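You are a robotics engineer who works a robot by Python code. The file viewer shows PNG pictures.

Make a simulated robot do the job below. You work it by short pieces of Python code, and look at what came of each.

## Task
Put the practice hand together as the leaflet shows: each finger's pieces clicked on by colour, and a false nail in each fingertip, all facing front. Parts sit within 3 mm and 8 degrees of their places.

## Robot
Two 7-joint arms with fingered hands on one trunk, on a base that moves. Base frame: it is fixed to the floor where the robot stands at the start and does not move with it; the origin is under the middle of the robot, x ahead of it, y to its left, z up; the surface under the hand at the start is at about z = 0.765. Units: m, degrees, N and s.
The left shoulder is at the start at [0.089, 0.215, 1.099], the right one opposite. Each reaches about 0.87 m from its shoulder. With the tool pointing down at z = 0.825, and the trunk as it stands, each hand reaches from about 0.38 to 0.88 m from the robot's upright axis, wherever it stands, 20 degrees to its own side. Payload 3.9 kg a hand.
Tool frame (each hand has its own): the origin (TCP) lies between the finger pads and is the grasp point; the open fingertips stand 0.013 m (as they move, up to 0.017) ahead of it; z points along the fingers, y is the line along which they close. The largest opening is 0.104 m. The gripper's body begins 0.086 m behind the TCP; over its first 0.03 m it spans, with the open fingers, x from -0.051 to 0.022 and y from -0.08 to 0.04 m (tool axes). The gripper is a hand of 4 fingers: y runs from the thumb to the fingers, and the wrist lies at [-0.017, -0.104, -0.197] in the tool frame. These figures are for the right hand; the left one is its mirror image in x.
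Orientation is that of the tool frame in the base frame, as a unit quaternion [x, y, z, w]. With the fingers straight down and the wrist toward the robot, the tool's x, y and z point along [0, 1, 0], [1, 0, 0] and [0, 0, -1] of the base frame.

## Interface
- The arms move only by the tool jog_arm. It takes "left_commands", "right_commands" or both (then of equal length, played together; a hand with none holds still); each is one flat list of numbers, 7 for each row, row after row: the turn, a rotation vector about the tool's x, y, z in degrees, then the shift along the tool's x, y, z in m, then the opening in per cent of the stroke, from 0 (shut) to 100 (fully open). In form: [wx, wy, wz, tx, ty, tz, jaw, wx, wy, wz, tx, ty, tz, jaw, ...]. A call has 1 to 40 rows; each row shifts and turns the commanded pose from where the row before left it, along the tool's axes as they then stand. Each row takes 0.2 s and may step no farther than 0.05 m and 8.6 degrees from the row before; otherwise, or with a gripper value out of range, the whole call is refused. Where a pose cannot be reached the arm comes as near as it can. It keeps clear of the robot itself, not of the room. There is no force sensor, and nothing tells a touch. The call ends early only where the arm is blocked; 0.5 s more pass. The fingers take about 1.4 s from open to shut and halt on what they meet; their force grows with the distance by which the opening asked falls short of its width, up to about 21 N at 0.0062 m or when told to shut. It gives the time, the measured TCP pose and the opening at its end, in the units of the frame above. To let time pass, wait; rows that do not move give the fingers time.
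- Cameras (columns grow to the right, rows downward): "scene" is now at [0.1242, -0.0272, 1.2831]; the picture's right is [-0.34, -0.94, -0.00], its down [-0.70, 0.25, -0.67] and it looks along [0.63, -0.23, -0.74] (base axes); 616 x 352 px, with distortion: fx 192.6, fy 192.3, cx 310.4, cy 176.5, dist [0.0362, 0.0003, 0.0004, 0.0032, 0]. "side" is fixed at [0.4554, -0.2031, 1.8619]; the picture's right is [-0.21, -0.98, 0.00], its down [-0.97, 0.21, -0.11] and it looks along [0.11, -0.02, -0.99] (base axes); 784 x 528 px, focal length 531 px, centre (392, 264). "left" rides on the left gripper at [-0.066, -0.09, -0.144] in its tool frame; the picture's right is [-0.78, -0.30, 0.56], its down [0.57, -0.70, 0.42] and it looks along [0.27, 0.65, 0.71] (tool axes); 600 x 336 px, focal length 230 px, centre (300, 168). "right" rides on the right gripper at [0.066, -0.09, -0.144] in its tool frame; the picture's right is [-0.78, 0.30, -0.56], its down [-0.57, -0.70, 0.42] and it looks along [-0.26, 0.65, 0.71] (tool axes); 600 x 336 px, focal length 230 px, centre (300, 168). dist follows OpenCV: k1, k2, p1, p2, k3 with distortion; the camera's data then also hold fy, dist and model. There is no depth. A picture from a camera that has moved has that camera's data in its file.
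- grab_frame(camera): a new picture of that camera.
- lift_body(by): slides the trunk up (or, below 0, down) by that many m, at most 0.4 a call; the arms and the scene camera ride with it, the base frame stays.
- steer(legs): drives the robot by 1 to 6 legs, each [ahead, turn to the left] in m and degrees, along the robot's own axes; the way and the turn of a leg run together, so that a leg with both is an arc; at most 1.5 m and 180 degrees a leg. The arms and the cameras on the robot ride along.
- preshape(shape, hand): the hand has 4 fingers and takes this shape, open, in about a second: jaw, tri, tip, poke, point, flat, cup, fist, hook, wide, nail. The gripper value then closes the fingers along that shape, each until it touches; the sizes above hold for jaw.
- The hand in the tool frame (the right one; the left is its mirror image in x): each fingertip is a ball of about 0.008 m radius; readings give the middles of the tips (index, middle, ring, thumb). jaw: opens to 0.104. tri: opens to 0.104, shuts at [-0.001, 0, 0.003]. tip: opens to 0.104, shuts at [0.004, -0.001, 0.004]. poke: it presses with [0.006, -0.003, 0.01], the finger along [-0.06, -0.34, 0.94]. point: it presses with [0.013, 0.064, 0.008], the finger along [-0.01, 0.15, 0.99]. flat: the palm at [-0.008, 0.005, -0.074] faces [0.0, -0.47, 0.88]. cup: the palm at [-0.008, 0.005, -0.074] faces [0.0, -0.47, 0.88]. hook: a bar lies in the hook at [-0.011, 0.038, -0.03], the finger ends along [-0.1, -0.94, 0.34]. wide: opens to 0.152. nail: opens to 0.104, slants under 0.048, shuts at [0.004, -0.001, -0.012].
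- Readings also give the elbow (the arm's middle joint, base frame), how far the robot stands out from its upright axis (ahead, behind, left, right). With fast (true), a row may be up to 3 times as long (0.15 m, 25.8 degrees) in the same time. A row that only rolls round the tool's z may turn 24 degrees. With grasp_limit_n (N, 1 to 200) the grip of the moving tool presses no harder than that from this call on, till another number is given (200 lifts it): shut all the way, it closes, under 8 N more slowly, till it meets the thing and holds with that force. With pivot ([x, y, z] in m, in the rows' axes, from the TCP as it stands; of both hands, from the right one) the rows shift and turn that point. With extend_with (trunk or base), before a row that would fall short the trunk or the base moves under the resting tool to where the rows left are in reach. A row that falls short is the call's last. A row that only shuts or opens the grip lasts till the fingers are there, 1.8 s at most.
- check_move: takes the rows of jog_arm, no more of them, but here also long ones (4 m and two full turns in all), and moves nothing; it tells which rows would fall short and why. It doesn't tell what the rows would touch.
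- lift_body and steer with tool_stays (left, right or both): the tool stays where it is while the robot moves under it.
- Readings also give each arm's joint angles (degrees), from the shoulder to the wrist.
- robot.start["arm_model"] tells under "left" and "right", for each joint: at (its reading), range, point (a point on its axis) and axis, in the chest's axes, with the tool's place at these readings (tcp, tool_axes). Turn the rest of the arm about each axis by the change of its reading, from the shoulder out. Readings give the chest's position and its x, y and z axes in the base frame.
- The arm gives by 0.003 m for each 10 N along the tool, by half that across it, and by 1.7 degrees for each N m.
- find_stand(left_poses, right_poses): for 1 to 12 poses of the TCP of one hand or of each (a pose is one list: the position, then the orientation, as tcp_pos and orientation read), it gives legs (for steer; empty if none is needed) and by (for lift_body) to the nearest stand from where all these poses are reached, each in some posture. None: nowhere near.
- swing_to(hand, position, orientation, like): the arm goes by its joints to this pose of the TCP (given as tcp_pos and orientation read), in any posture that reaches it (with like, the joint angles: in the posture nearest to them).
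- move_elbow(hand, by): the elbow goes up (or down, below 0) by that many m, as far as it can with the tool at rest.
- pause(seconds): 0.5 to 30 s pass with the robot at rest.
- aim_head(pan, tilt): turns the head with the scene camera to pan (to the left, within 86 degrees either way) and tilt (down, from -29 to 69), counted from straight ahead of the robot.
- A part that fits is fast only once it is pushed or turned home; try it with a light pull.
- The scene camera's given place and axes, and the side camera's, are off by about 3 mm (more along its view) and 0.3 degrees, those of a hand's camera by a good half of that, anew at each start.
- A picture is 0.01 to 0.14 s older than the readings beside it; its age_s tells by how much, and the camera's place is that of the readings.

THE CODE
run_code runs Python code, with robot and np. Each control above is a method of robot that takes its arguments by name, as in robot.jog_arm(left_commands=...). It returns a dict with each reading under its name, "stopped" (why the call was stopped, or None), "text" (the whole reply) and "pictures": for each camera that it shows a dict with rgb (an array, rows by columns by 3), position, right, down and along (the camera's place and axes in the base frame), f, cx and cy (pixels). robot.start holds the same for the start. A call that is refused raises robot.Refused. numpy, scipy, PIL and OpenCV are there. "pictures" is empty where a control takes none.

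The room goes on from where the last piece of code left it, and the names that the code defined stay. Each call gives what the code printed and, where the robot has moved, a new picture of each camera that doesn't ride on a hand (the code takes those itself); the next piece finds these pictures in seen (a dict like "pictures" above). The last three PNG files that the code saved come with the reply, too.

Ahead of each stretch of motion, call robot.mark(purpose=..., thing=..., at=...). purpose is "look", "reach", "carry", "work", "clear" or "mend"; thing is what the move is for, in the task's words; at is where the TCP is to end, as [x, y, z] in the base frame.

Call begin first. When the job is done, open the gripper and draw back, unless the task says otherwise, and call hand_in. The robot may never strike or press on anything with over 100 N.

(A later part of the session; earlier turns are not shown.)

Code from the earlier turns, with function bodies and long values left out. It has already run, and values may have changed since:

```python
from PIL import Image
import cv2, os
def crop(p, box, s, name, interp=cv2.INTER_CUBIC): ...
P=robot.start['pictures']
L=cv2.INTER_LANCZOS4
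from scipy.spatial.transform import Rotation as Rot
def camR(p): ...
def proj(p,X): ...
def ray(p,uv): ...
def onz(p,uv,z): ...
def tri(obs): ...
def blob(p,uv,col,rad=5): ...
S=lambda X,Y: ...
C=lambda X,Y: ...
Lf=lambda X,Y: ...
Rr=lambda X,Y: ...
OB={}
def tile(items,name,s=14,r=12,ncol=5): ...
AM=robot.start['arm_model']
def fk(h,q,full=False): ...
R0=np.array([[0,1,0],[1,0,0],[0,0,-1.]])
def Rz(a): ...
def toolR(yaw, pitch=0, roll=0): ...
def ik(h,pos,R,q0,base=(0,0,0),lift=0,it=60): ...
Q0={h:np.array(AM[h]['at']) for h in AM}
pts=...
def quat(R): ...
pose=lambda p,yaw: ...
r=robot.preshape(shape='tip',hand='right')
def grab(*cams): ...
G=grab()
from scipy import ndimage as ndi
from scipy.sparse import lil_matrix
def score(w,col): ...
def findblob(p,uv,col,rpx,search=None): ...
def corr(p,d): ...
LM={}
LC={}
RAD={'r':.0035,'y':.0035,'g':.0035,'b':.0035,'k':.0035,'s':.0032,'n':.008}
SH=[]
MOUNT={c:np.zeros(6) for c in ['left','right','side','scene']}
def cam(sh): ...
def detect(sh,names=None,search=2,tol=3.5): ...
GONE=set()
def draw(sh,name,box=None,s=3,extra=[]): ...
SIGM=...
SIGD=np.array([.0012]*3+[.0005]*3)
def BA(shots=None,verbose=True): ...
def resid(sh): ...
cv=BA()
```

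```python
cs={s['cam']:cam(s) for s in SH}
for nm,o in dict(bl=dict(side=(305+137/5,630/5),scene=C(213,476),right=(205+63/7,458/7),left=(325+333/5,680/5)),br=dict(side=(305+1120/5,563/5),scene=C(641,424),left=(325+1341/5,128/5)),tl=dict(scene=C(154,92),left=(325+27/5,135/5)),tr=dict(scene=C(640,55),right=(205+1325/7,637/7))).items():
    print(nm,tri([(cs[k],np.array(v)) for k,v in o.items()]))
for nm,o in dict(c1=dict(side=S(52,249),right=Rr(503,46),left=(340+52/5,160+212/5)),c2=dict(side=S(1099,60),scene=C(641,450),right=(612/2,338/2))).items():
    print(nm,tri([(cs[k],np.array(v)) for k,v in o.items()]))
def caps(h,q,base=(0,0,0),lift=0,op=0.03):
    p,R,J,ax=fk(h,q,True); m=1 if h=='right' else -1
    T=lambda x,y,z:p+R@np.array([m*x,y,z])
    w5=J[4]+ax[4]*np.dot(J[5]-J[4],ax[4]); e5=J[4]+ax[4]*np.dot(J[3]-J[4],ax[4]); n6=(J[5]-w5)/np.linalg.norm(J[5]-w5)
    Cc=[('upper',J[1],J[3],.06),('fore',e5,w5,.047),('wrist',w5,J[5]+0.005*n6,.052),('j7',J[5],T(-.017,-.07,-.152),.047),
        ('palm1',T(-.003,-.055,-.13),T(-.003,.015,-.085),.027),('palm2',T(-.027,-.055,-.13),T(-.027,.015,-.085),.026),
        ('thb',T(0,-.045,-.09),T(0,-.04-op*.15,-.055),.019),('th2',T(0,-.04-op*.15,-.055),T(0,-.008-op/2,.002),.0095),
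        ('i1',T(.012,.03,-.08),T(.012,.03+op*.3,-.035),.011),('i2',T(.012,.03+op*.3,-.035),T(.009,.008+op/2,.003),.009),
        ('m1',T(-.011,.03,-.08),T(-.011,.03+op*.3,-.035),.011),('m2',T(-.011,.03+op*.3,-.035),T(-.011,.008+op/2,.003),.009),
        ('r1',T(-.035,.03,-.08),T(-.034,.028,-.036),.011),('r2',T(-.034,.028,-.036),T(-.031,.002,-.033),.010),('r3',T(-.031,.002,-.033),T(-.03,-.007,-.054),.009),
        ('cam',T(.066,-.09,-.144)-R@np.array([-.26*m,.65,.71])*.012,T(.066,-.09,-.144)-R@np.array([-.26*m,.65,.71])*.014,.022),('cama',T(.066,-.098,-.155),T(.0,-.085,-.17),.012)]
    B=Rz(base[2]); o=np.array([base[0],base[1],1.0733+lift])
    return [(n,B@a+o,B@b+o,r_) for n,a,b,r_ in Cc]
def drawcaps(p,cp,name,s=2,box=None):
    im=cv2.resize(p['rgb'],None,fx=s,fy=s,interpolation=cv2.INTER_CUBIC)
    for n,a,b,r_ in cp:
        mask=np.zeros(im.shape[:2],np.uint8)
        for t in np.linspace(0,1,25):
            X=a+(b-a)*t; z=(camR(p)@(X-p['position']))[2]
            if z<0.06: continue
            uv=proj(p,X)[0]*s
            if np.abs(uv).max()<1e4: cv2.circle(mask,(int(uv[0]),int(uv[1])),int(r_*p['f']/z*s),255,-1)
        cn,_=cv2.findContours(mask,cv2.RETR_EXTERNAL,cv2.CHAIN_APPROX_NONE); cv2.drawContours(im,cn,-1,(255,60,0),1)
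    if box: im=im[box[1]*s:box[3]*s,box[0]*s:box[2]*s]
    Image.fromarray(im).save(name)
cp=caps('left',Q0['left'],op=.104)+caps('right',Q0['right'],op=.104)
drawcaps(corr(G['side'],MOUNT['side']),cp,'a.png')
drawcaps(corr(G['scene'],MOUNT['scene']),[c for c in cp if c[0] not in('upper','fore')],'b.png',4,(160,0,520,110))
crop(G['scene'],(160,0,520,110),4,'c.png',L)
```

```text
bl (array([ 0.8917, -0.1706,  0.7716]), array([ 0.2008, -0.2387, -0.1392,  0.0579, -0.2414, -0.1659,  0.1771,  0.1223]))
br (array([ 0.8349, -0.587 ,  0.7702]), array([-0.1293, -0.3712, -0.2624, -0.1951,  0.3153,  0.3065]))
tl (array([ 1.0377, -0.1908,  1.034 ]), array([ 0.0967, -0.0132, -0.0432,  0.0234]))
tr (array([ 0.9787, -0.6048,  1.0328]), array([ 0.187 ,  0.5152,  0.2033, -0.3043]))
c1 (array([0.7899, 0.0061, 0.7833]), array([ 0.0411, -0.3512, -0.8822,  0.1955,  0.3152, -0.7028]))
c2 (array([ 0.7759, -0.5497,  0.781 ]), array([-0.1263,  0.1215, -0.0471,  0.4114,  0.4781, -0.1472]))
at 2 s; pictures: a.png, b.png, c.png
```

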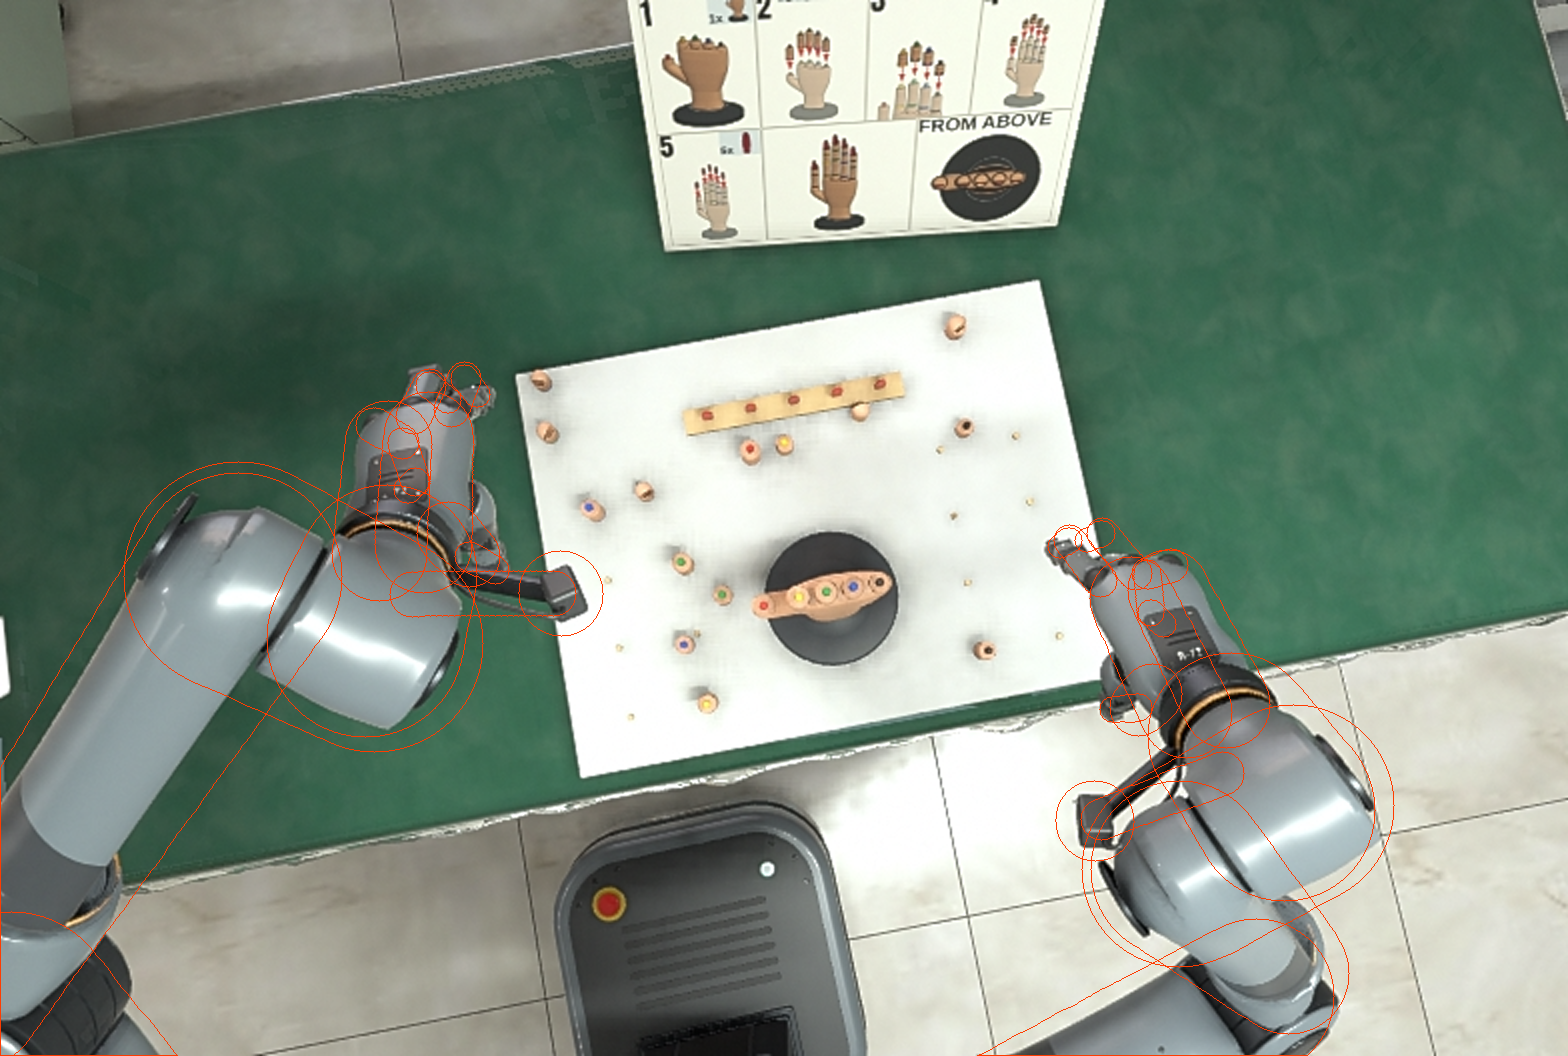

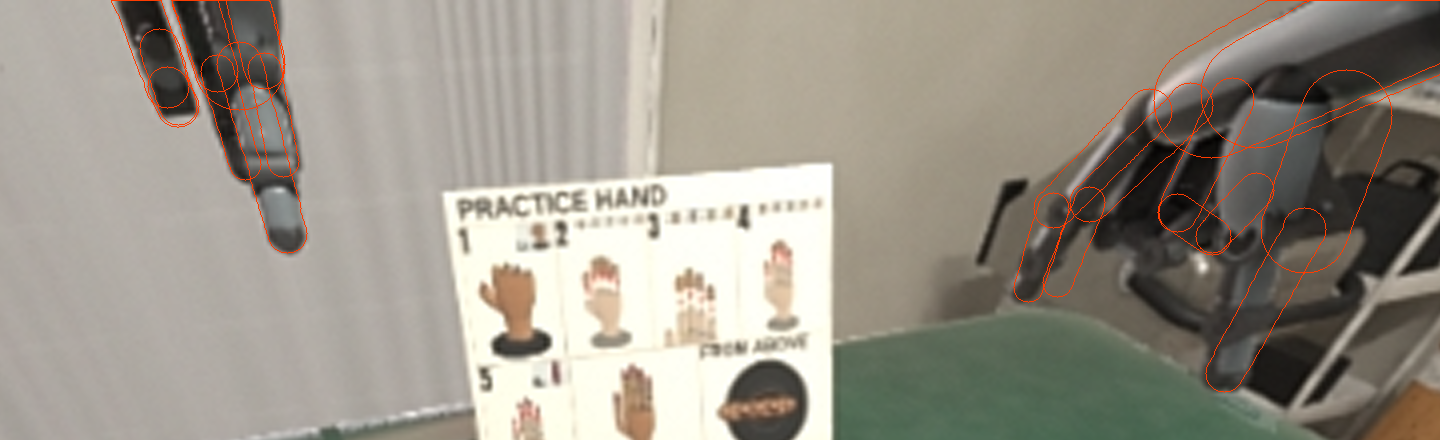

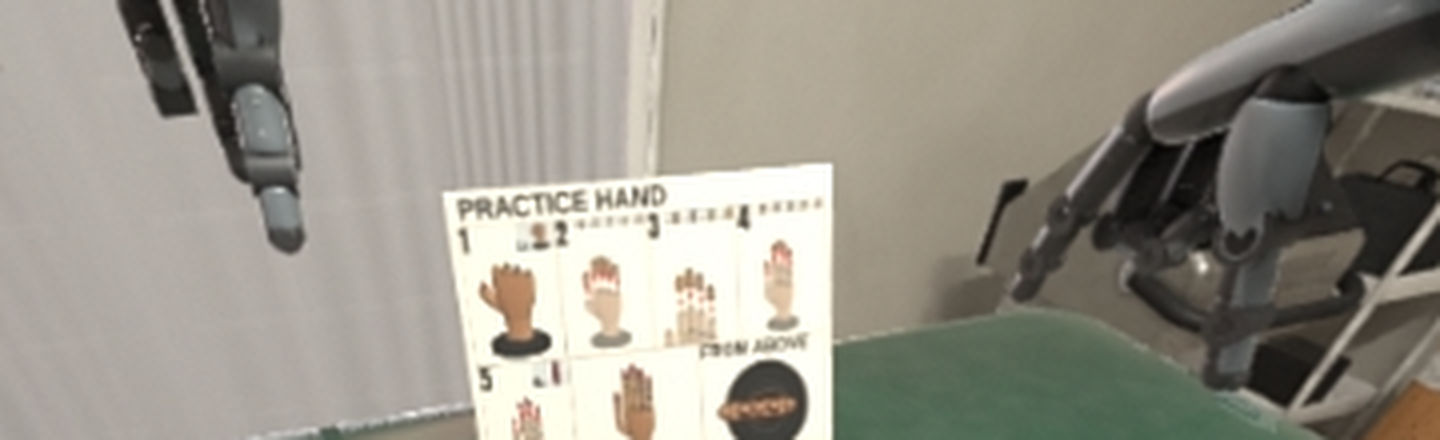

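```python
import time
_A={h:(np.array([np.array(a)/np.linalg.norm(a) for a in AM[h]['axis']]),np.array(AM[h]['point']),np.array(AM[h]['at']),np.array(AM[h]['tcp']),camR(dict(zip(['right','down','along'],AM[h]['tool_axes']))).T) for h in AM}
_K={h:np.array([[[0,-a[2],a[1]],[a[2],0,-a[0]],[-a[1],a[0],0]] for a in _A[h][0]]) for h in AM}; _K2={h:_K[h]@_K[h] for h in AM}
I3=np.eye(3)
def fk(h,q,full=False):
    A,Pt,at,tcp,Ta=_A[h]; th=np.radians(q-at)
    Ri=I3+np.sin(th)[:,None,None]*_K[h]+(1-np.cos(th))[:,None,None]*_K2[h]
    R=I3; t=np.zeros(3); J=np.empty((7,3)); ax=np.empty((7,3))
    for i in range(7):
        J[i]=R@Pt[i]+t; ax[i]=R@A[i]; R=R@Ri[i]; t=J[i]-R@Pt[i]
    return (R@tcp+t,R@Ta,J,ax) if full else (R@tcp+t,R@Ta)
def caps(h,q,base=(0,0,0),lift=0,op=0.03):
    p,R,J,ax=fk(h,np.array(q,float),True); m=1 if h=='right' else -1
    T=lambda x,y,z:p+R@np.array([m*x,y,z])
    w5=J[4]+ax[4]*np.dot(J[5]-J[4],ax[4]); e5=J[4]+ax[4]*np.dot(J[3]-J[4],ax[4]); n6=(J[5]-w5)/np.linalg.norm(J[5]-w5)
    Cc=[('upper',J[1],J[3],.06),('fore',e5,w5,.038),('wrist',w5,J[5],.046),('j7',J[5],T(-.017,-.07,-.152),.04),
        ('palm1',T(-.003,-.055,-.13),T(-.003,.015,-.085),.026),('palm2',T(-.027,-.055,-.13),T(-.027,.015,-.085),.025),
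        ('thb',T(0,-.028,-.09),T(0,-.026-op*.1,-.05),.018),('th2',T(0,-.026-op*.1,-.05),T(0,-.008-op/2,.002),.0095),
        ('i1',T(.012,.025,-.08),T(.012,.028+op*.25,-.035),.011),('i2',T(.012,.028+op*.25,-.035),T(.009,.008+op/2,.003),.009),
        ('m1',T(-.011,.025,-.08),T(-.011,.028+op*.25,-.035),.011),('m2',T(-.011,.028+op*.25,-.035),T(-.011,.008+op/2,.003),.009),
        ('r1',T(-.035,.025,-.08),T(-.034,.025,-.036),.011),('r2',T(-.034,.025,-.036),T(-.031,.002,-.033),.010),('r3',T(-.031,.002,-.033),T(-.03,-.007,-.054),.009),
        ('cam',T(.068,-.096,-.151),T(.069,-.098,-.153),.02),('cama',T(.066,-.098,-.155),T(.0,-.085,-.17),.012)]
    B=Rz(base[2]); o=np.array([base[0],base[1],1.0733+lift])
    return [(n,B@a+o,B@b+o,r_) for n,a,b,r_ in Cc]
def obst_points(level):
    # spheres (x,y,z,r) filling the practice hand; level = height added on the fingers
    o=[]
    for k in 'rygbk':
        c=LM['H_'+k]; top=c[2]+0.003+level[k]
        for z in np.arange(top-.008,0.86 if k in 'rk' else 0.81,-.008): o.append([c[0],c[1],z,.0105 if z>c[2]-.015 else .019])
    return np.array(o)
LEV={0:dict(r=0,y=0,g=0,b=0,k=0),1:dict(r=.036,y=.04,g=.045,b=.042,k=.034),2:dict(r=.036,y=.063,g=.072,b=.068,k=.054),3:dict(r=.06,y=.085,g=.095,b=.09,k=.072),4:dict(r=.072,y=.097,g=.107,b=.102,k=.085)}
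def clear(cp,ob,skip=()):
    best=(9,None)
    for n,a,b,r_ in cp:
        if n in skip: continue
        v=b-a; t=np.clip((ob[:,:3]-a)@v/(v@v),0,1); d=(np.linalg.norm(ob[:,:3]-a-t[:,None]*v,axis=1)-ob[:,3]).min()-r_
        if d<best[0]: best=(d,n)
    return best
def nullsweep(h,pos,R,base,lift,seed=None):
    seeds=[seed] if seed is not None else ([[60,45,-45,80,-90,60,-100],[40,30,-20,80,-90,50,-90]] if h=='left' else [[60,45,45,80,90,-60,100],[40,30,20,80,90,-50,90]])
    for s in seeds:
        q,e=ik(h,pos,R,s,base,lift)
        if e<5e-4: break
    else: return []
    out=[q]; rg=np.array(AM[h]['range'])
    for sg in (1,-1):
        qq=q.copy(); prev=None
        for k in range(14):
            p,Rt,J,ax=fk(h,qq,True); n=np.linalg.svd(np.vstack([np.cross(ax,p-J).T,0.25*ax.T]))[2][-1]
            n=n*(np.sign(n[1]+1e-9)*sg if prev is None else np.sign(n@prev)); prev=n
            q2=qq+n*14
            if (q2<rg[:,0]+3).any() or (q2>rg[:,1]-3).any(): break
            qq,e=ik(h,pos,R,q2,base,lift,8)
            if e>5e-4: break
            out.append(qq)
    return out
def margin(h,q):
    rg=np.array(AM[h]['range']); return np.minimum(q-rg[:,0],rg[:,1]-q).min()
TASK=[('r1','left',(.655,-.215,.80),0,0),('y1','left',(.4185,-.1225,.805),-30,0),('g1','left',(.558,-.126,.81),-20,1),('b1','left',(.629,-.048,.81),0,1),('k1','right',(.412,-.402,.80),0,1),
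('y2','right',(.657,-.25,.795),0,1),('g2','left',(.519,-.158,.798),-20,2),('tr','right',(.74,-.447,.795),27,2),('trL','left',(.74,-.447,.795),0,2),('ty','right',(.675,-.331,.795),90,3),('tg','left',(.72,-.01,.795),38,2),('tb','left',(.776,-.014,.795),-32,2),
('n0','left',(.701,-.179,.805),0,3),('n1','left',(.70,-.224,.805),0,4),('n2L','left',(.70,-.269,.805),0,4),('n2R','right',(.70,-.269,.805),0,3),('n3','right',(.698,-.314,.805),0,4),
('pLk','left',(.494,-.30,1.03),0,0),('pLg','left',(.495,-.253,1.08),0,0),('pRg','right',(.495,-.253,1.08),0,0),('pRk','right',(.494,-.30,.96),0,0),('pLr','left',(.496,-.197,.92),0,0)]
def evalstand(base,lift):
    s=''
    for n,h,p,yaw,lv in TASK:
        qs=nullsweep(h,p,toolR(yaw),base,lift); ob=obst_points(LEV[lv])
        qs=[q for q in qs if margin(h,q)>8]
        if not qs: s+=f' {n}:X'; continue
        c=[clear(caps(h,q,base,lift)[:4],ob)[0] for q in qs]
        s+=f' {n}:{min(c)*1e3:.0f}..{max(c)*1e3:.0f}' if lv and min(c)<.03 else f' {n}:ok{max(margin(h,q) for q in qs):.0f}'
    return s
t=time.time()
for base in [(0.1,-0.05,-25),(0.08,-0.2,0),(0.12,-0.22,0),(0.1,-0.13,-10)]:
    for lift in (0,.1,.2):
        print(base,lift,evalstand(base,lift))
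print(time.time()-t)
```

```text
(0.1, -0.05, -25) 0  r1:ok44 y1:X g1:ok14 b1:ok18 k1:X y2:-48..-38 g2:ok15 tr:8..132 trL:X ty:-25..80 tg:ok36 tb:ok14 n0:ok46 n1:ok47 n2L:ok46 n2R:-46..-23 n3:-46..1 pLk:ok31 pLg:ok27 pRg:ok10 pRk:X pLr:ok22
(0.1, -0.05, -25) 0.1  r1:ok38 y1:ok9 g1:ok21 b1:ok24 k1:ok13 y2:-47..-34 g2:ok22 tr:ok32 trL:X ty:X tg:ok40 tb:ok24 n0:ok37 n1:ok41 n2L:ok42 n2R:-47..-11 n3:-48..20 pLk:ok39 pLg:ok35 pRg:X pRk:ok9 pLr:ok24
(0.1, -0.05, -25) 0.2  r1:ok32 y1:ok12 g1:ok13 b1:ok18 k1:ok28 y2:-48..-29 g2:ok17 tr:X trL:X ty:X tg:ok35 tb:ok30 n0:ok33 n1:ok35 n2L:ok40 n2R:-46..-10 n3:-48..24 pLk:ok38 pLg:ok33 pRg:X pRk:ok18 pLr:ok31
(0.08, -0.2, 0) 0  r1:ok47 y1:X g1:ok23 b1:ok33 k1:X y2:-47..-39 g2:ok18 tr:22..148 trL:X ty:ok51 tg:ok46 tb:X n0:ok49 n1:ok48 n2L:ok49 n2R:-52..-1 n3:-45..19 pLk:ok38 pLg:ok35 pRg:X pRk:X pLr:ok19
(0.08, -0.2, 0) 0.1  r1:ok37 y1:X g1:ok25 b1:ok31 k1:X y2:-47..-35 g2:ok19 tr:ok58 trL:X ty:9..150 tg:ok42 tb:X n0:ok41 n1:ok44 n2L:ok43 n2R:-45..8 n3:-46..27 pLk:ok35 pLg:ok29 pRg:X pRk:X pLr:ok21
(0.08, -0.2, 0) 0.2  r1:ok33 y1:X g1:ok11 b1:ok19 k1:ok17 y2:-47..-28 g2:X tr:ok71 trL:X ty:22..152 tg:ok38 tb:X n0:ok34 n1:ok38 n2L:ok34 n2R:-45..10 n3:-43..38 pLk:ok36 pLg:ok28 pRg:X pRk:ok11 pLr:ok27
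(0.12, -0.22, 0) 0  r1:ok41 y1:X g1:ok14 b1:ok24 k1:X y2:-47..-34 g2:ok9 tr:ok39 trL:2..52 ty:ok44 tg:ok44 tb:X n0:ok46 n1:ok48 n2L:ok48 n2R:-52..7 n3:-50..24 pLk:ok31 pLg:ok28 pRg:X pRk:X pLr:ok11
(0.12, -0.22, 0) 0.1  r1:ok36 y1:X g1:ok19 b1:ok25 k1:X y2:-47..-32 g2:ok14 tr:ok48 trL:X ty:ok51 tg:ok37 tb:X n0:ok38 n1:ok38 n2L:ok41 n2R:-45..11 n3:-43..38 pLk:ok26 pLg:ok20 pRg:X pRk:X pLr:ok14
(0.12, -0.22, 0) 0.2  r1:ok26 y1:X g1:X b1:ok12 k1:ok15 y2:-48..-27 g2:X tr:ok61 trL:X ty:26..156 tg:ok34 tb:X n0:ok30 n1:ok33 n2L:ok34 n2R:-47..19 n3:-46..39 pLk:ok28 pLg:ok19 pRg:X pRk:ok8 pLr:ok20
(0.1, -0.13, -10) 0  r1:ok46 y1:X g1:ok17 b1:ok24 k1:X y2:-47..-40 g2:ok15 tr:1..152 trL:X ty:ok47 tg:ok39 tb:X n0:ok47 n1:ok47 n2L:ok47 n2R:-49..-1 n3:-45..13 pLk:ok34 pLg:ok29 pRg:X pRk:X pLr:ok19
(0.1, -0.13, -10) 0.1  r1:ok37 y1:X g1:ok21 b1:ok27 k1:X y2:-48..-33 g2:ok22 tr:9..154 trL:X ty:-8..140 tg:ok40 tb:X n0:ok38 n1:ok42 n2L:ok42 n2R:-47..4 n3:-43..29 pLk:ok38 pLg:ok31 pRg:X pRk:X pLr:ok22
(0.1, -0.13, -10) 0.2  r1:ok32 y1:X g1:ok8 b1:ok16 k1:ok18 y2:-47..-33 g2:ok11 tr:ok60 trL:X ty:28..137 tg:ok34 tb:X n0:ok33 n1:ok35 n2L:ok36 n2R:-48..13 n3:-45..34 pLk:ok40 pLg:ok29 pRg:X pRk:ok10 pLr:ok28
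4.610418081283569
at 2 s; pictures: none, as the robot has not moved
```

```python
TASK=[('y1','left',(.4185,-.1225,.805),(-60,-40,-20),0),('b2','left',(.479,-.1115,.798),(-40,-20),1),('y2','left',(.657,-.25,.795),(-20,0),1),('g2','left',(.519,-.158,.798),(-40,-20),2),
('k1R','right',(.412,-.402,.80),(0,30,-30),1),('k1L','left',(.412,-.402,.80),(-90,-60,-30),1),('k2R','right',(.636,-.434,.795),(0,30,-30),1),('k2L','left',(.636,-.434,.795),(0,-30),1),
('trL27','left',(.74,-.447,.795),(27,),2),('trL0','left',(.74,-.447,.795),(0,),2),('tyL','left',(.675,-.331,.795),(-90,),3),('tyL150','left',(.675,-.331,.795),(-150,),3),('tg','left',(.72,-.01,.795),(38,),2),('tb','left',(.776,-.014,.795),(-32,),2),
('n0','left',(.701,-.179,.805),(0,),3),('n3','left',(.698,-.314,.805),(0,),4),('n4','left',(.697,-.359,.805),(0,),4),
('pLk','left',(.494,-.30,1.03),(0,),0),('pLg','left',(.495,-.253,1.08),(0,),0),('pRk','right',(.494,-.30,1.0),(0,),0),('pLr','left',(.496,-.197,.92),(0,),0),('pL180','left',(.495,-.229,1.03),(-180,),0),('pL150','left',(.495,-.229,1.03),(-150,),0)]
def evalstand(base,lift):
    s=''
    for n,h,p,yaws,lv in TASK:
        ob=obst_points(LEV[lv]); best=None
        for yaw in yaws:
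            qs=nullsweep(h,p,toolR(yaw),base,lift)
            if not qs and abs(yaw)>80:
                q0=nullsweep(h,p,toolR(-40),base,lift)
                if q0:
                    q=q0[0]
                    for y in np.linspace(-40,yaw,8): q,e=ik(h,p,toolR(y),q,base,lift)
                    qs=nullsweep(h,p,toolR(yaw),base,lift,q)
            for q in qs:
                c=clear(caps(h,q,base,lift)[:4],ob)[0] if lv else 1; m=margin(h,q); sc=min(m,c*1e3)
                if best is None or sc>best[0]: best=(sc,m,c)
        s+=f' {n}:X' if best is None else f' {n}:{best[0]:.0f}'
    return s
for base in [(0.05,-0.02,-25),(0.05,-0.05,-40),(0.09,-0.08,-35),(0.1,-0.1,-45),(0.08,-0.15,-25),(0.12,-0.05,-40)]:
    for lift in (0,.1):
        print(base,lift,evalstand(base,lift))
```

```text
(0.05, -0.02, -25) 0  y1:11 b2:14 y2:21 g2:26 k1R:18 k1L:43 k2R:64 k2L:29 trL27:X trL0:X tyL:X tyL150:X tg:39 tb:6 n0:48 n3:43 n4:30 pLk:34 pLg:31 pRk:16 pLr:33 pL180:20 pL150:X
(0.05, -0.02, -25) 0.1  y1:18 b2:21 y2:21 g2:29 k1R:27 k1L:37 k2R:60 k2L:X trL27:X trL0:X tyL:X tyL150:X tg:43 tb:6 n0:44 n3:36 n4:X pLk:37 pLg:38 pRk:16 pLr:34 pL180:28 pL150:3
(0.05, -0.05, -40) 0  y1:X b2:X y2:21 g2:9 k1R:26 k1L:43 k2R:43 k2L:44 trL27:X trL0:20 tyL:X tyL150:X tg:39 tb:X n0:43 n3:43 n4:46 pLk:29 pLg:25 pRk:27 pLr:15 pL180:23 pL150:X
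(0.05, -0.05, -40) 0.1  y1:4 b2:7 y2:21 g2:16 k1R:35 k1L:37 k2R:40 k2L:46 trL27:X trL0:X tyL:X tyL150:X tg:42 tb:X n0:38 n3:43 n4:44 pLk:34 pLg:26 pRk:26 pLr:16 pL180:32 pL150:X
(0.09, -0.08, -35) 0  y1:X b2:X y2:21 g2:X k1R:13 k1L:40 k2R:62 k2L:44 trL27:X trL0:38 tyL:X tyL150:X tg:33 tb:3 n0:36 n3:43 n4:46 pLk:29 pLg:23 pRk:14 pLr:10 pL180:26 pL150:X
(0.09, -0.08, -35) 0.1  y1:4 b2:X y2:21 g2:12 k1R:23 k1L:38 k2R:54 k2L:44 trL27:X trL0:23 tyL:4 tyL150:X tg:39 tb:9 n0:34 n3:43 n4:43 pLk:29 pLg:22 pRk:14 pLr:12 pL180:34 pL150:X
(0.1, -0.1, -45) 0  y1:X b2:X y2:21 g2:X k1R:18 k1L:28 k2R:49 k2L:39 trL27:34 trL0:46 tyL:X tyL150:X tg:26 tb:X n0:25 n3:42 n4:41 pLk:21 pLg:17 pRk:20 pLr:X pL180:25 pL150:X
(0.1, -0.1, -45) 0.1  y1:X b2:X y2:21 g2:3 k1R:27 k1L:34 k2R:42 k2L:43 trL27:35 trL0:44 tyL:3 tyL150:X tg:32 tb:X n0:29 n3:38 n4:40 pLk:17 pLg:10 pRk:20 pLr:X pL180:30 pL150:X
(0.08, -0.15, -25) 0  y1:X b2:X y2:21 g2:6 k1R:10 k1L:33 k2R:49 k2L:44 trL27:10 trL0:42 tyL:X tyL150:X tg:38 tb:X n0:38 n3:43 n4:46 pLk:29 pLg:25 pRk:9 pLr:7 pL180:23 pL150:X
(0.08, -0.15, -25) 0.1  y1:X b2:6 y2:21 g2:14 k1R:19 k1L:35 k2R:58 k2L:42 trL27:X trL0:29 tyL:4 tyL150:X tg:38 tb:X n0:34 n3:42 n4:43 pLk:25 pLg:18 pRk:10 pLr:9 pL180:31 pL150:X
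(0.12, -0.05, -40) 0  y1:X b2:X y2:21 g2:X k1R:15 k1L:42 k2R:60 k2L:41 trL27:15 trL0:44 tyL:X tyL150:X tg:26 tb:16 n0:31 n3:42 n4:43 pLk:26 pLg:22 pRk:13 pLr:9 pL180:30 pL150:X
(0.12, -0.05, -40) 0.1  y1:6 b2:4 y2:21 g2:11 k1R:24 k1L:38 k2R:52 k2L:43 trL27:X trL0:31 tyL:X tyL150:X tg:34 tb:39 n0:33 n3:42 n4:43 pLk:30 pLg:22 pRk:13 pLr:12 pL180:38 pL150:X
at 2 s; pictures: none, as the robot has not moved
```

```python
TASK=[('y1','left',(.4185,-.1225,.80),(-40,-20,0),0),('b1','left',(.629,-.048,.80),(-20,0),0),('r1','left',(.655,-.215,.80),(-40,-20,0),1),('b2','left',(.479,-.1115,.798),(-40,-20,0),1),('y2','left',(.657,-.25,.795),(-40,-20,0),1),('g2','left',(.519,-.158,.798),(-40,-20,0),2),
('k1R','right',(.412,-.402,.80),(0,),1),('k2R','right',(.636,-.434,.795),(0,),1),
('pLb','left',(.494,-.277,.95),(0,),0),('pLb2','left',(.494,-.277,1.03),(0,),0),('pRk','right',(.494,-.30,.945),(0,),0),('pRk2','right',(.494,-.30,1.01),(0,),0),('pLr','left',(.496,-.197,.915),(0,),0),('obs','right',(.43,-.43,.93),(50,),0),('obs2','right',(.52,-.45,.93),(70,),0)]
for base in [(0,0,0),(0,0,-12),(0.03,-0.005,-15),(0.05,-0.02,-25)]:
    for lift in (0,.06,.12):
        print(base,lift,evalstand(base,lift))
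def rows_for(p0,R0_,p1,R1,jaw):
    return list(np.degrees(Rot.from_matrix(R0_.T@R1).as_rotvec()))+list(R0_.T@(np.array(p1)-p0))+[jaw]
rw=rows_for(np.array(r['right_tcp_pos']),R0,[.412,-.402,.85],R0,30)+rows_for(np.array([.412,-.402,.85]),R0,[.494,-.30,1.0],R0,30)
print(robot.check_move(right_commands=[float(x) for x in rw]))
```

```text
(0, 0, 0) 0  y1:42 b1:48 r1:22 b2:47 y2:X g2:44 k1R:9 k2R:47 pLb:24 pLb2:27 pRk:10 pRk2:13 pLr:39 obs:30 obs2:33
(0, 0, 0) 0.06  y1:40 b1:46 r1:14 b2:43 y2:X g2:45 k1R:13 k2R:50 pLb:21 pLb2:25 pRk:9 pRk2:10 pLr:36 obs:29 obs2:37
(0, 0, 0) 0.12  y1:34 b1:46 r1:X b2:36 y2:X g2:41 k1R:24 k2R:55 pLb:18 pLb2:22 pRk:14 pRk2:9 pLr:33 obs:30 obs2:40
(0, 0, -12) 0  y1:33 b1:50 r1:39 b2:38 y2:21 g2:47 k1R:15 k2R:44 pLb:40 pLb2:38 pRk:16 pRk2:17 pLr:45 obs:33 obs2:34
(0, 0, -12) 0.06  y1:36 b1:45 r1:39 b2:38 y2:21 g2:42 k1R:20 k2R:46 pLb:37 pLb2:40 pRk:17 pRk2:16 pLr:42 obs:32 obs2:37
(0, 0, -12) 0.12  y1:37 b1:40 r1:36 b2:36 y2:21 g2:37 k1R:26 k2R:47 pLb:35 pLb2:39 pRk:20 pRk2:16 pLr:45 obs:34 obs2:41
(0.03, -0.005, -15) 0  y1:27 b1:44 r1:39 b2:31 y2:25 g2:38 k1R:12 k2R:47 pLb:41 pLb2:36 pRk:12 pRk2:13 pLr:42 obs:29 obs2:34
(0.03, -0.005, -15) 0.06  y1:31 b1:41 r1:39 b2:34 y2:26 g2:38 k1R:16 k2R:49 pLb:41 pLb2:40 pRk:13 pRk2:12 pLr:43 obs:28 obs2:39
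(0.03, -0.005, -15) 0.12  y1:35 b1:36 r1:39 b2:34 y2:23 g2:32 k1R:23 k2R:51 pLb:38 pLb2:42 pRk:18 pRk2:13 pLr:41 obs:30 obs2:42
(0.05, -0.02, -25) 0  y1:16 b1:31 r1:41 b2:19 y2:41 g2:26 k1R:14 k2R:46 pLb:38 pLb2:34 pRk:15 pRk2:16 pLr:32 obs:29 obs2:35
(0.05, -0.02, -25) 0.06  y1:20 b1:34 r1:43 b2:22 y2:43 g2:29 k1R:19 k2R:47 pLb:39 pLb2:38 pRk:16 pRk2:15 pLr:33 obs:29 obs2:38
(0.05, -0.02, -25) 0.12  y1:26 b1:30 r1:44 b2:28 y2:45 g2:27 k1R:24 k2R:48 pLb:41 pLb2:38 pRk:20 pRk2:16 pLr:35 obs:30 obs2:42
{'stopped': None, 'text': 'every row is in reach\nright fingertips at the last pose, as now bent (base frame): [[0.552, -0.288, 0.996], [0.491, -0.311, 1.04], [0.487, -0.33, 1.05], [0.434, -0.3, 0.998]]', 'every row is in reach': '', 'right fingertips at the last pose, as now bent (base frame)': [[0.552, -0.288, 0.996], [0.491, -0.311, 1.04], [0.487, -0.33, 1.05], [0.434, -0.3, 0.998]], 'pictures': {}}
at 2 s; pictures: scene, side
```

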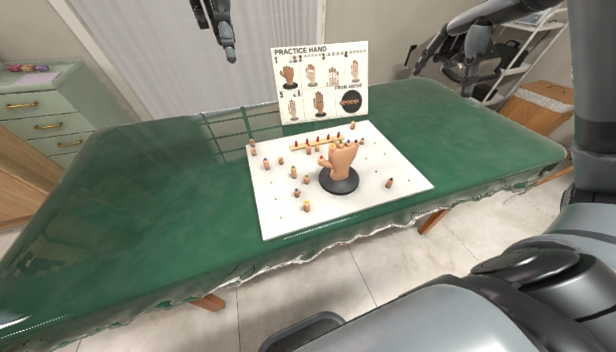

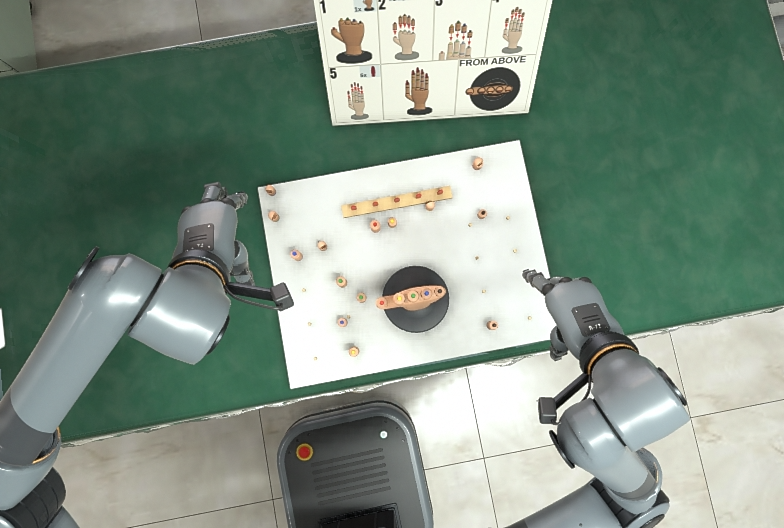

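```python
from scipy.interpolate import BSpline
ST=dict(r)   # last readings
CMD={'left':np.r_[ST['left_tcp_pos'],0,0,0,100.],'right':np.r_[ST['right_tcp_pos'],0,0,0,100.]}
def PR(v): return np.array(v[:3],float),toolR(*v[3:6])
def curve(ctrl,n=400):
    c=np.array(ctrl,float); k=min(2,len(c)-1)
    t=np.r_[[0]*k,np.linspace(0,1,len(c)-k+1),[1]*k]
    return BSpline(t,c,k)(np.linspace(0,1,n))
def timed(ctrl,vmax=0.04,amax=8.0,acc=0.4,N=None,jmax=25):
    c=curve(ctrl); d=np.diff(c,axis=0)
    ds=np.maximum.reduce([np.linalg.norm(d[:,:3],axis=1)/vmax,np.linalg.norm(d[:,3:6],axis=1)/amax,np.abs(d[:,6])/jmax])+1e-9
    s=np.r_[0,np.cumsum(ds)]
    def prof(n): i=np.arange(n); return np.minimum(1,acc*np.minimum(i+1,n-i))
    n=1
    while prof(n).sum()<s[-1]: n+=1
    n=max(n,N or 0); w=np.cumsum(prof(n)); w=w/w[-1]*s[-1]
    return np.stack([np.interp(w,s,c[:,j]) for j in range(7)],1)
def torows(start,seq):
    out=[]; p,R=PR(start)
    for v in seq:
        p1,R1=PR(v); out+=rows_for(p,R,p1,R1,v[6]); p,R=p1,R1
    return [round(float(x),6) for x in out]
def base_now(): 
    a=np.array(ST['chest axes']); return (ST['chest position'][0],ST['chest position'][1],np.degrees(np.arctan2(a[0,1],a[0,0]))),ST['chest position'][2]-1.0733
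MATZ=0.782
TIPS={'tb':np.array([.7735,-.0135]),'tg':np.array([.7185,-.0105]),'tk':np.array([.639,-.096]),'ty':np.array([.674,-.329]),'tr':np.array([.739,-.444])}
LEVEL=dict(LEV[0])
def obstacles(ignore=()):
    o=[obst_points(LEVEL)]
    for n in LM:
        if n in GONE or n in ignore or n[0] in 'Hs' or '@' in n: continue
        top=LM[n][2]+(0.012 if n[0]=='n' else 0.003); rr=.006 if n[0]=='n' else .0095
        o.append([[*LM[n][:2],z,rr] for z in np.arange(top-rr*.8,MATZ,-.006)])
    for n,c in TIPS.items():
        if n not in GONE and n not in ignore: o.append([[*c,z,.009] for z in (MATZ+.006,MATZ+.012,MATZ+.018)])
    o.append([[LM['H_g'][0]+.055*np.cos(a),LM['H_g'][1]-.008+.055*np.sin(a),MATZ+.002,.011] for a in np.arange(0,6.28,.2)])
    return np.vstack(o)
def seg2(cp):
    return np.array([[*(a+(b-a)*t),r_] for n,a,b,r_ in cp for t in np.linspace(0,1,6)])
def precheck(seqs,ignore=(),skip=(),verbose=True):
    base,lift=base_now(); ob=obstacles(ignore); q={h:np.array(ST[h+'_joint angles'],float) for h in AM}
    n=len(next(iter(seqs.values()))); worst={h:(9,) for h in seqs}; arms=(9,); err={h:0 for h in seqs}
    for i in range(n):
        cp={}
        for h in AM:
            v=seqs[h][i] if h in seqs else CMD[h]
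            if h in seqs:
                q[h],e=ik(h,*PR(v),q[h],base,lift,20); err[h]=max(err[h],e)
            cp[h]=caps(h,q[h],base,lift,op=v[6]*.00104)
            if h in seqs:
                c=clear(cp[h],ob,skip)
                if c[0]<worst[h][0]: worst[h]=(round(c[0],4),c[1],i)
        c=clear(cp['left'][1:],seg2(cp['right'][1:]))
        if c[0]<arms[0]: arms=(round(c[0],3),c[1],i)
    if verbose: print('rows',n,'clear',worst,'arms',arms,'ikerr',{h:round(e,4) for h,e in err.items()},{h:q[h].round(0).tolist() for h in seqs})
    return worst,arms,err
def plan(left=None,right=None,**kw):
    w={h:[CMD[h]]+[np.array(v,float) for v in c] for h,c in (('left',left),('right',right)) if c is not None}
    N=max(len(timed(c,**kw)) for c in w.values())
    return {h:timed(c,N=N,**kw) for h,c in w.items()}
LOG=[]
def meas(h):
    return np.array(ST[h+'_tcp_pos']),Rot.from_quat(ST[h+'_orientation']).as_matrix()
def report(hs):
    for h in hs:
        p,R=meas(h); pc,Rc=PR(CMD[h])
        print(h,'cmd',CMD[h].round(4).tolist(),'meas-cmd mm',((p-pc)*1e3).round(1),'deg',np.degrees(Rot.from_matrix(R@Rc.T).as_rotvec()).round(2),'w',ST[h+'_width'],'q',ST[h+'_joint angles'])
        print('   tips',ST[h+'_fingertips'])
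def run(seqs,quiet=False,**kw):
    global ST
    n=len(next(iter(seqs.values())))
    for i in range(0,n,40):
        a={h+'_commands':torows(CMD[h],s[i:i+40]) for h,s in seqs.items()}
        res=robot.jog_arm(**a,**kw); ST=dict(res)
        for h,s in seqs.items(): CMD[h]=np.array(s[i:i+40][-1],float)
        LOG.append(({h:CMD[h].copy() for h in CMD},{k:v for k,v in res.items() if k!='pictures'}))
        if res['stopped']: print('STOPPED',res['stopped'],res['text']); raise RuntimeError('stopped')
    if not quiet: print('t',ST['clock'],'chest',ST['chest position']); report(seqs)
    return res
def check(seqs):
    t=robot.check_move(**{h+'_commands':torows(CMD[h],s[:40]) for h,s in seqs.items()})['text']; print([l for l in t.split('\n') if 'fingertips' not in l])
def shot(c,add=True,**kw):
    p=robot.grab_frame(camera=c)['pictures'][c]; sh=dict(cam=c,p=p,d=np.zeros(6),st={k:v for k,v in ST.items() if k!='pictures'},cmd={h:CMD[h].copy() for h in CMD})
    detect(sh,**kw)
    if add: SH.append(sh)
    return sh
sq=plan(left=[[.629,-.048,1.0,0,0,0,45],[.629,-.048,.875,0,0,0,32]],right=[[.41,-.42,.90,30,0,0,32]])
precheck(sq); check(sq)
```

```text
rows 9 clear {'left': (np.float64(0.0355), 'th2', 8), 'right': (np.float64(0.0673), 'i2', 8)} arms (np.float64(0.272), 'cam', 8) ikerr {'left': np.float64(0.0), 'right': np.float64(0.0002)} {'left': [89.0, 35.0, -77.0, 78.0, -118.0, 71.0, -114.0], 'right': [-10.0, 47.0, 37.0, 131.0, 77.0, -97.0, -15.0]}
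['every row is in reach']
at 2 s; pictures: scene, side
```

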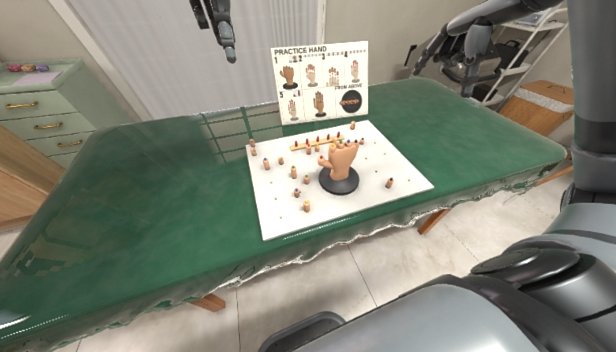

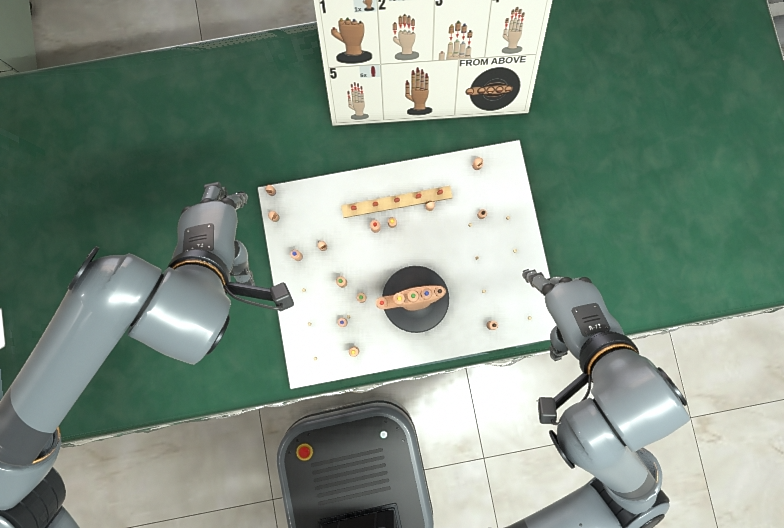

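```python
robot.mark(purpose='reach',thing='long blue finger piece (left hand), long black finger piece (right hand)',at=[.629,-.048,.875])
ST=dict(robot.preshape(shape='tri',hand='right'))
run(sq)
a=shot('left',search=3,tol=5); b=shot('right',search=3,tol=5)
print(resid(a)); print(resid(b))
draw(a,'a.png',None,2); _=draw(b,'b.png',None,2)
```

```text
t 5.2 chest [0.0015, -0.0006, 1.0704]
left cmd [0.629, -0.048, 0.875, 0.0, 0.0, 0.0, 32.0] meas-cmd mm [-1.2  2.7 -0.9] deg [0. 0. 0.] w 0.033 q [89.8, 35.5, -76.8, 78.1, -117.8, 70.9, -113.4]
   tips [[-0.0082, 0.0233, 0.0041], [0.0109, 0.0242, 0.0044], [0.0301, -0.0072, -0.0539], [0.0002, -0.0241, 0.0028]]
right cmd [0.41, -0.42, 0.9, 30.0, 0.0, 0.0, 32.0] meas-cmd mm [-0.2  0.6  0.1] deg [ 0.04 -0.16 -0.  ] w 0.0361 q [-15.5, 52.8, 38.1, 130.7, 81.8, -90.0, -13.9]
   tips [[0.0089, 0.0237, 0.004], [-0.0111, 0.0251, 0.0039], [-0.0294, -0.0078, -0.0547], [0.0, -0.0273, 0.0024]]
{'r1': [-0.2, 0.2], 'y2': [-0.7, 1.1], 'b1': [0.1, -0.8], 'g1': [-0.1, -1.1], 'n0': [0.0, 0.7], 'n1': [-0.1, 0.9], 'n2': [-1.0, 1.7], 's0': [0.5, -0.6]}
{'H_r': [-1.4, 1.3], 'H_b': [-1.7, 1.3], 'y2': [-1.2, 0.8], 'g2': [-0.7, -0.9], 'b2': [-1.1, 0.4], 'y1': [-1.2, 2.0], 'k1': [-1.0, 0.5], 'n1': [-0.9, 0.4], 'n2': [-1.0, 0.4], 'n3': [-0.8, 0.3], 's0': [-1.1, 0.3], 's3': [-1.2, 0.4], 's5': [-1.4, -0.3], 's6': [-0.8, 0.1], 's9': [-1.2, 0.0]}
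at 5 s; pictures: scene, side, a.png, b.png
```

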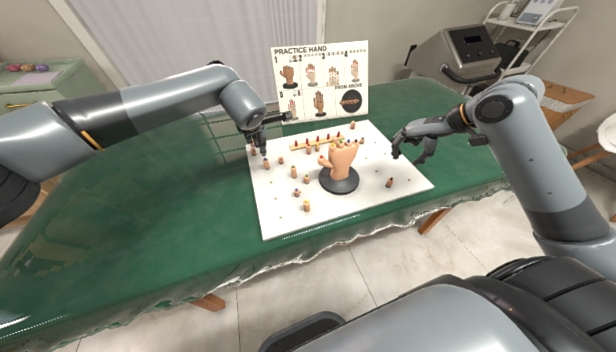

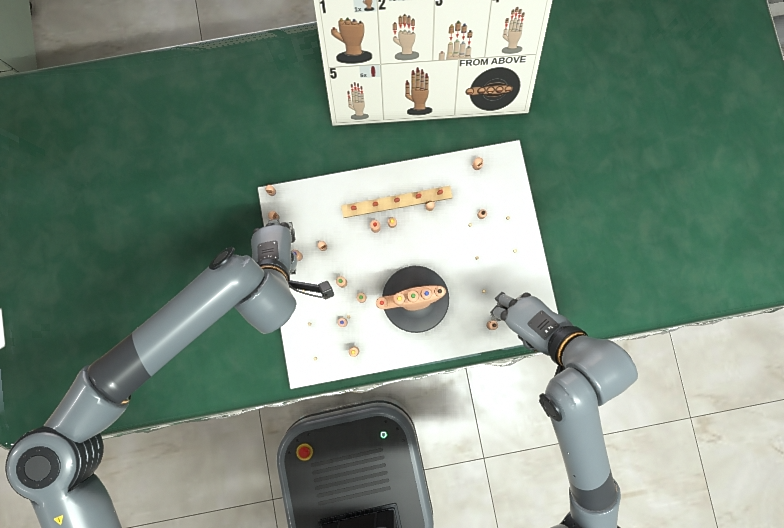

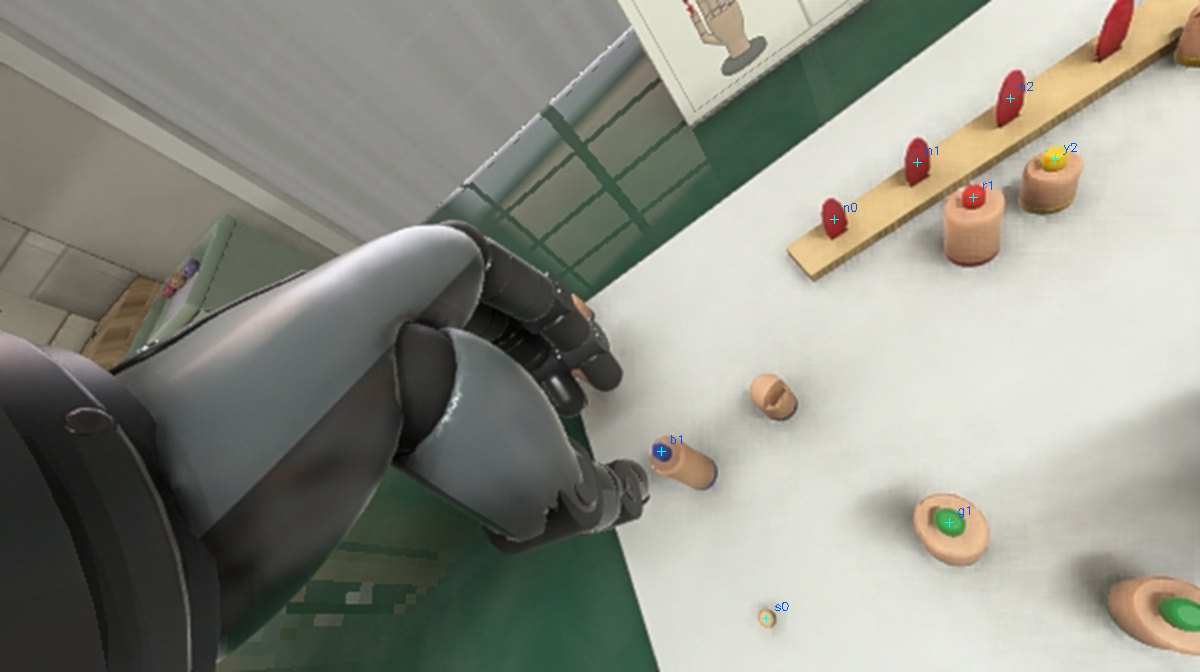

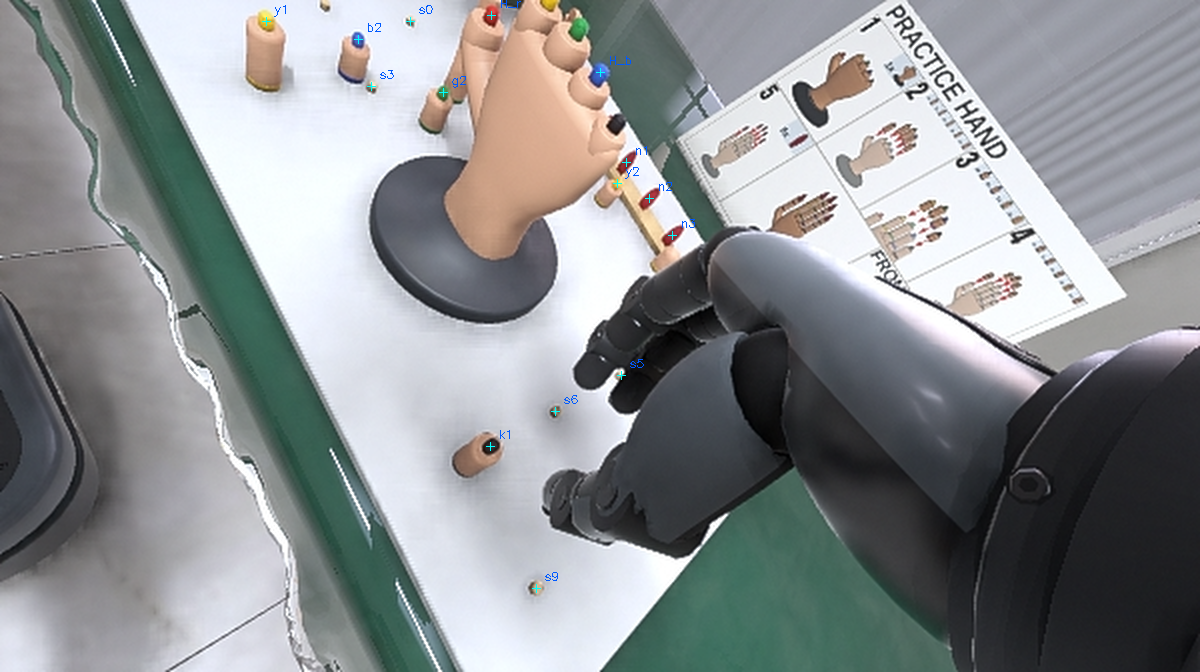

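```python
for n in ['s5','n1','H_r']: b['obs'].pop(n,None)
SIGD=np.array([.0015]*3+[.0008]*3)
cv=BA()
for s in (a,b): print(resid(s),np.degrees(s['d'][:3]).round(2),(s['d'][3:]*1e3).round(1))
for n in LM: print(n,LM[n],(cv[n]*1e3).round(1))
for h,s in (('left',a),('right',b)):
    p,R=meas(h); print(h,'cam in tool',R.T@(s['p']['position']-p), (camR(s['p'])@R).round(4).tolist())
    p0=np.array(robot.start[h+'_tcp_pos']); print('   start',R0.T@(P[h]['position']-p0),(camR(P[h])@R0).round(4).tolist())
    base,lift=base_now(); f=fk(h,np.array(ST[h+'_joint angles'])); print('fk',f[0]+np.array(ST['chest position']),p)
print({k:ST[k] for k in ['trunk travel left (down, up)','robot x, y, heading','chest axes']})
crop(a['p'],(300,170,410,260),11,'a.png',L); crop(a['p'],(380,0,600,150),6,'b.png',L); crop(b['p'],(110,0,330,130),6,'c.png',L)
```

```text
chi2/n 0.1
left [-0.06 -0.03  0.15] [ 1.1 -0.6  0.9] +- [1.3 1.3 1.3]
right [ 0.08 -0.04 -0.08] [ 0.4 -1.8 -1.7] +- [1.2 1.3 1.2]
side [ 0.12  0.14 -0.17] [0.9 0.6 1.7] +- [2.  2.  2.4]
scene [-0.19  0.04  0.13] [-0.2  2.4  4.2] +- [2.  2.1 2.3]
{'r1': [0.0, -0.0], 'y2': [0.0, 0.0], 'b1': [-0.2, -0.1], 'g1': [0.0, -0.1], 'n0': [-0.0, 0.2], 'n1': [0.1, 0.2], 'n2': [-0.2, 0.4], 's0': [0.2, 0.1]} [-0.02 -0.01  0.01] [ 0.1 -0.2  0.2]
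{'H_b': [-0.0, 0.0], 'y2': [-0.0, 0.1], 'g2': [0.0, -0.1], 'b2': [-0.0, -0.0], 'y1': [0.0, 0.0], 'k1': [0.1, 0.0], 'n2': [0.1, -0.1], 'n3': [0.0, 0.0], 's0': [-0.1, -0.0], 's3': [-0.1, 0.0], 's6': [0.1, -0.1], 's9': [-0.1, -0.1]} [ 0.02 -0.04 -0.03] [-0.2 -0.   0.1]
H_r [ 0.4961 -0.1967  0.9055] [1.2 1.2 1.6]
H_y [ 0.4955 -0.2284  0.9408] [1.2 1.2 1.8]
H_g [ 0.4947 -0.2523  0.9465] [1.2 1.2 1.7]
H_b [ 0.4942 -0.2762  0.943 ] [1.2 1.2 1.5]
H_k [ 0.494  -0.2999  0.9347] [1.3 1.2 1.8]
r1 [ 0.6544 -0.2148  0.8221] [1.5 1.3 1.8]
y2 [ 0.6559 -0.2502  0.8092] [1.5 1.3 1.8]
b1 [ 0.6286 -0.0485  0.8304] [1.5 1.5 1.9]
g1 [ 0.5572 -0.1263  0.8332] [1.3 1.3 1.8]
g2 [ 0.519  -0.1584  0.8164] [1.3 1.3 1.8]
b2 [ 0.4788 -0.1117  0.8133] [1.3 1.3 1.7]
y1 [ 0.4183 -0.1227  0.8258] [1.3 1.3 1.7]
k1 [ 0.4116 -0.4011  0.8188] [1.3 1.3 1.9]
k2 [ 0.6353 -0.4335  0.8063] [1.6 1.5 2.4]
n0 [ 0.7003 -0.1794  0.8036] [1.7 1.4 2.2]
n1 [ 0.6992 -0.2242  0.8038] [1.7 1.4 2.2]
n2 [ 0.698  -0.2687  0.8041] [1.6 1.4 2. ]
n3 [ 0.6972 -0.3135  0.8032] [1.7 1.4 2.1]
n4 [ 0.6962 -0.3583  0.8032] [1.8 1.6 2.5]
s0 [ 0.5591 -0.0468  0.7864] [1.4 1.5 1.8]
s1 [ 0.4896 -0.0453  0.7864] [1.5 1.5 1.8]
s2 [ 0.42   -0.0437  0.7864] [1.4 1.5 1.8]
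s3 [ 0.4876 -0.1245  0.7864] [1.3 1.3 1.8]
s4 [ 0.6199 -0.4059  0.7864] [1.5 1.4 1.8]
s5 [ 0.5504 -0.4042  0.7864] [1.4 1.4 1.8]
s6 [ 0.481  -0.4026  0.7864] [1.3 1.3 1.8]
s7 [ 0.6178 -0.4852  0.7864] [1.6 1.6 1.8]
s8 [ 0.5484 -0.4835  0.7864] [1.5 1.5 1.8]
s9 [ 0.4096 -0.4802  0.7864] [1.3 1.4 1.8]
left cam in tool [-0.0669 -0.0909 -0.1456] [[-0.776, -0.2959, 0.5571], [0.5724, -0.7014, 0.4248], [0.265, 0.6485, 0.7136]]
   start [-0.0658 -0.0909 -0.1437] [[-0.777, -0.2952, 0.556], [0.5707, -0.703, 0.4244], [0.2656, 0.6471, 0.7147]]
fk [ 0.6293 -0.0471  0.8744] [ 0.6278 -0.0453  0.8741]
right cam in tool [ 0.0659 -0.0886 -0.1444] [[-0.7754, 0.2957, -0.5579], [-0.5732, -0.7004, 0.4254], [-0.265, 0.6496, 0.7126]]
   start [ 0.0659 -0.0893 -0.142 ] [[-0.7753, 0.2978, -0.557], [-0.5739, -0.7004, 0.4244], [-0.2637, 0.6487, 0.7139]]
fk [ 0.4116 -0.4196  0.9002] [ 0.4098 -0.4194  0.9001]
{'trunk travel left (down, up)': [-0.525, 0.415], 'robot x, y, heading': [0.0011, 0.0006, -0.1], 'chest axes': [[1.0, 0.0, -0.0001], [0.0, 1.0, 0.0002], [0.0001, -0.0002, 1.0]]}
at 5 s; pictures: a.png, b.png, c.png
```

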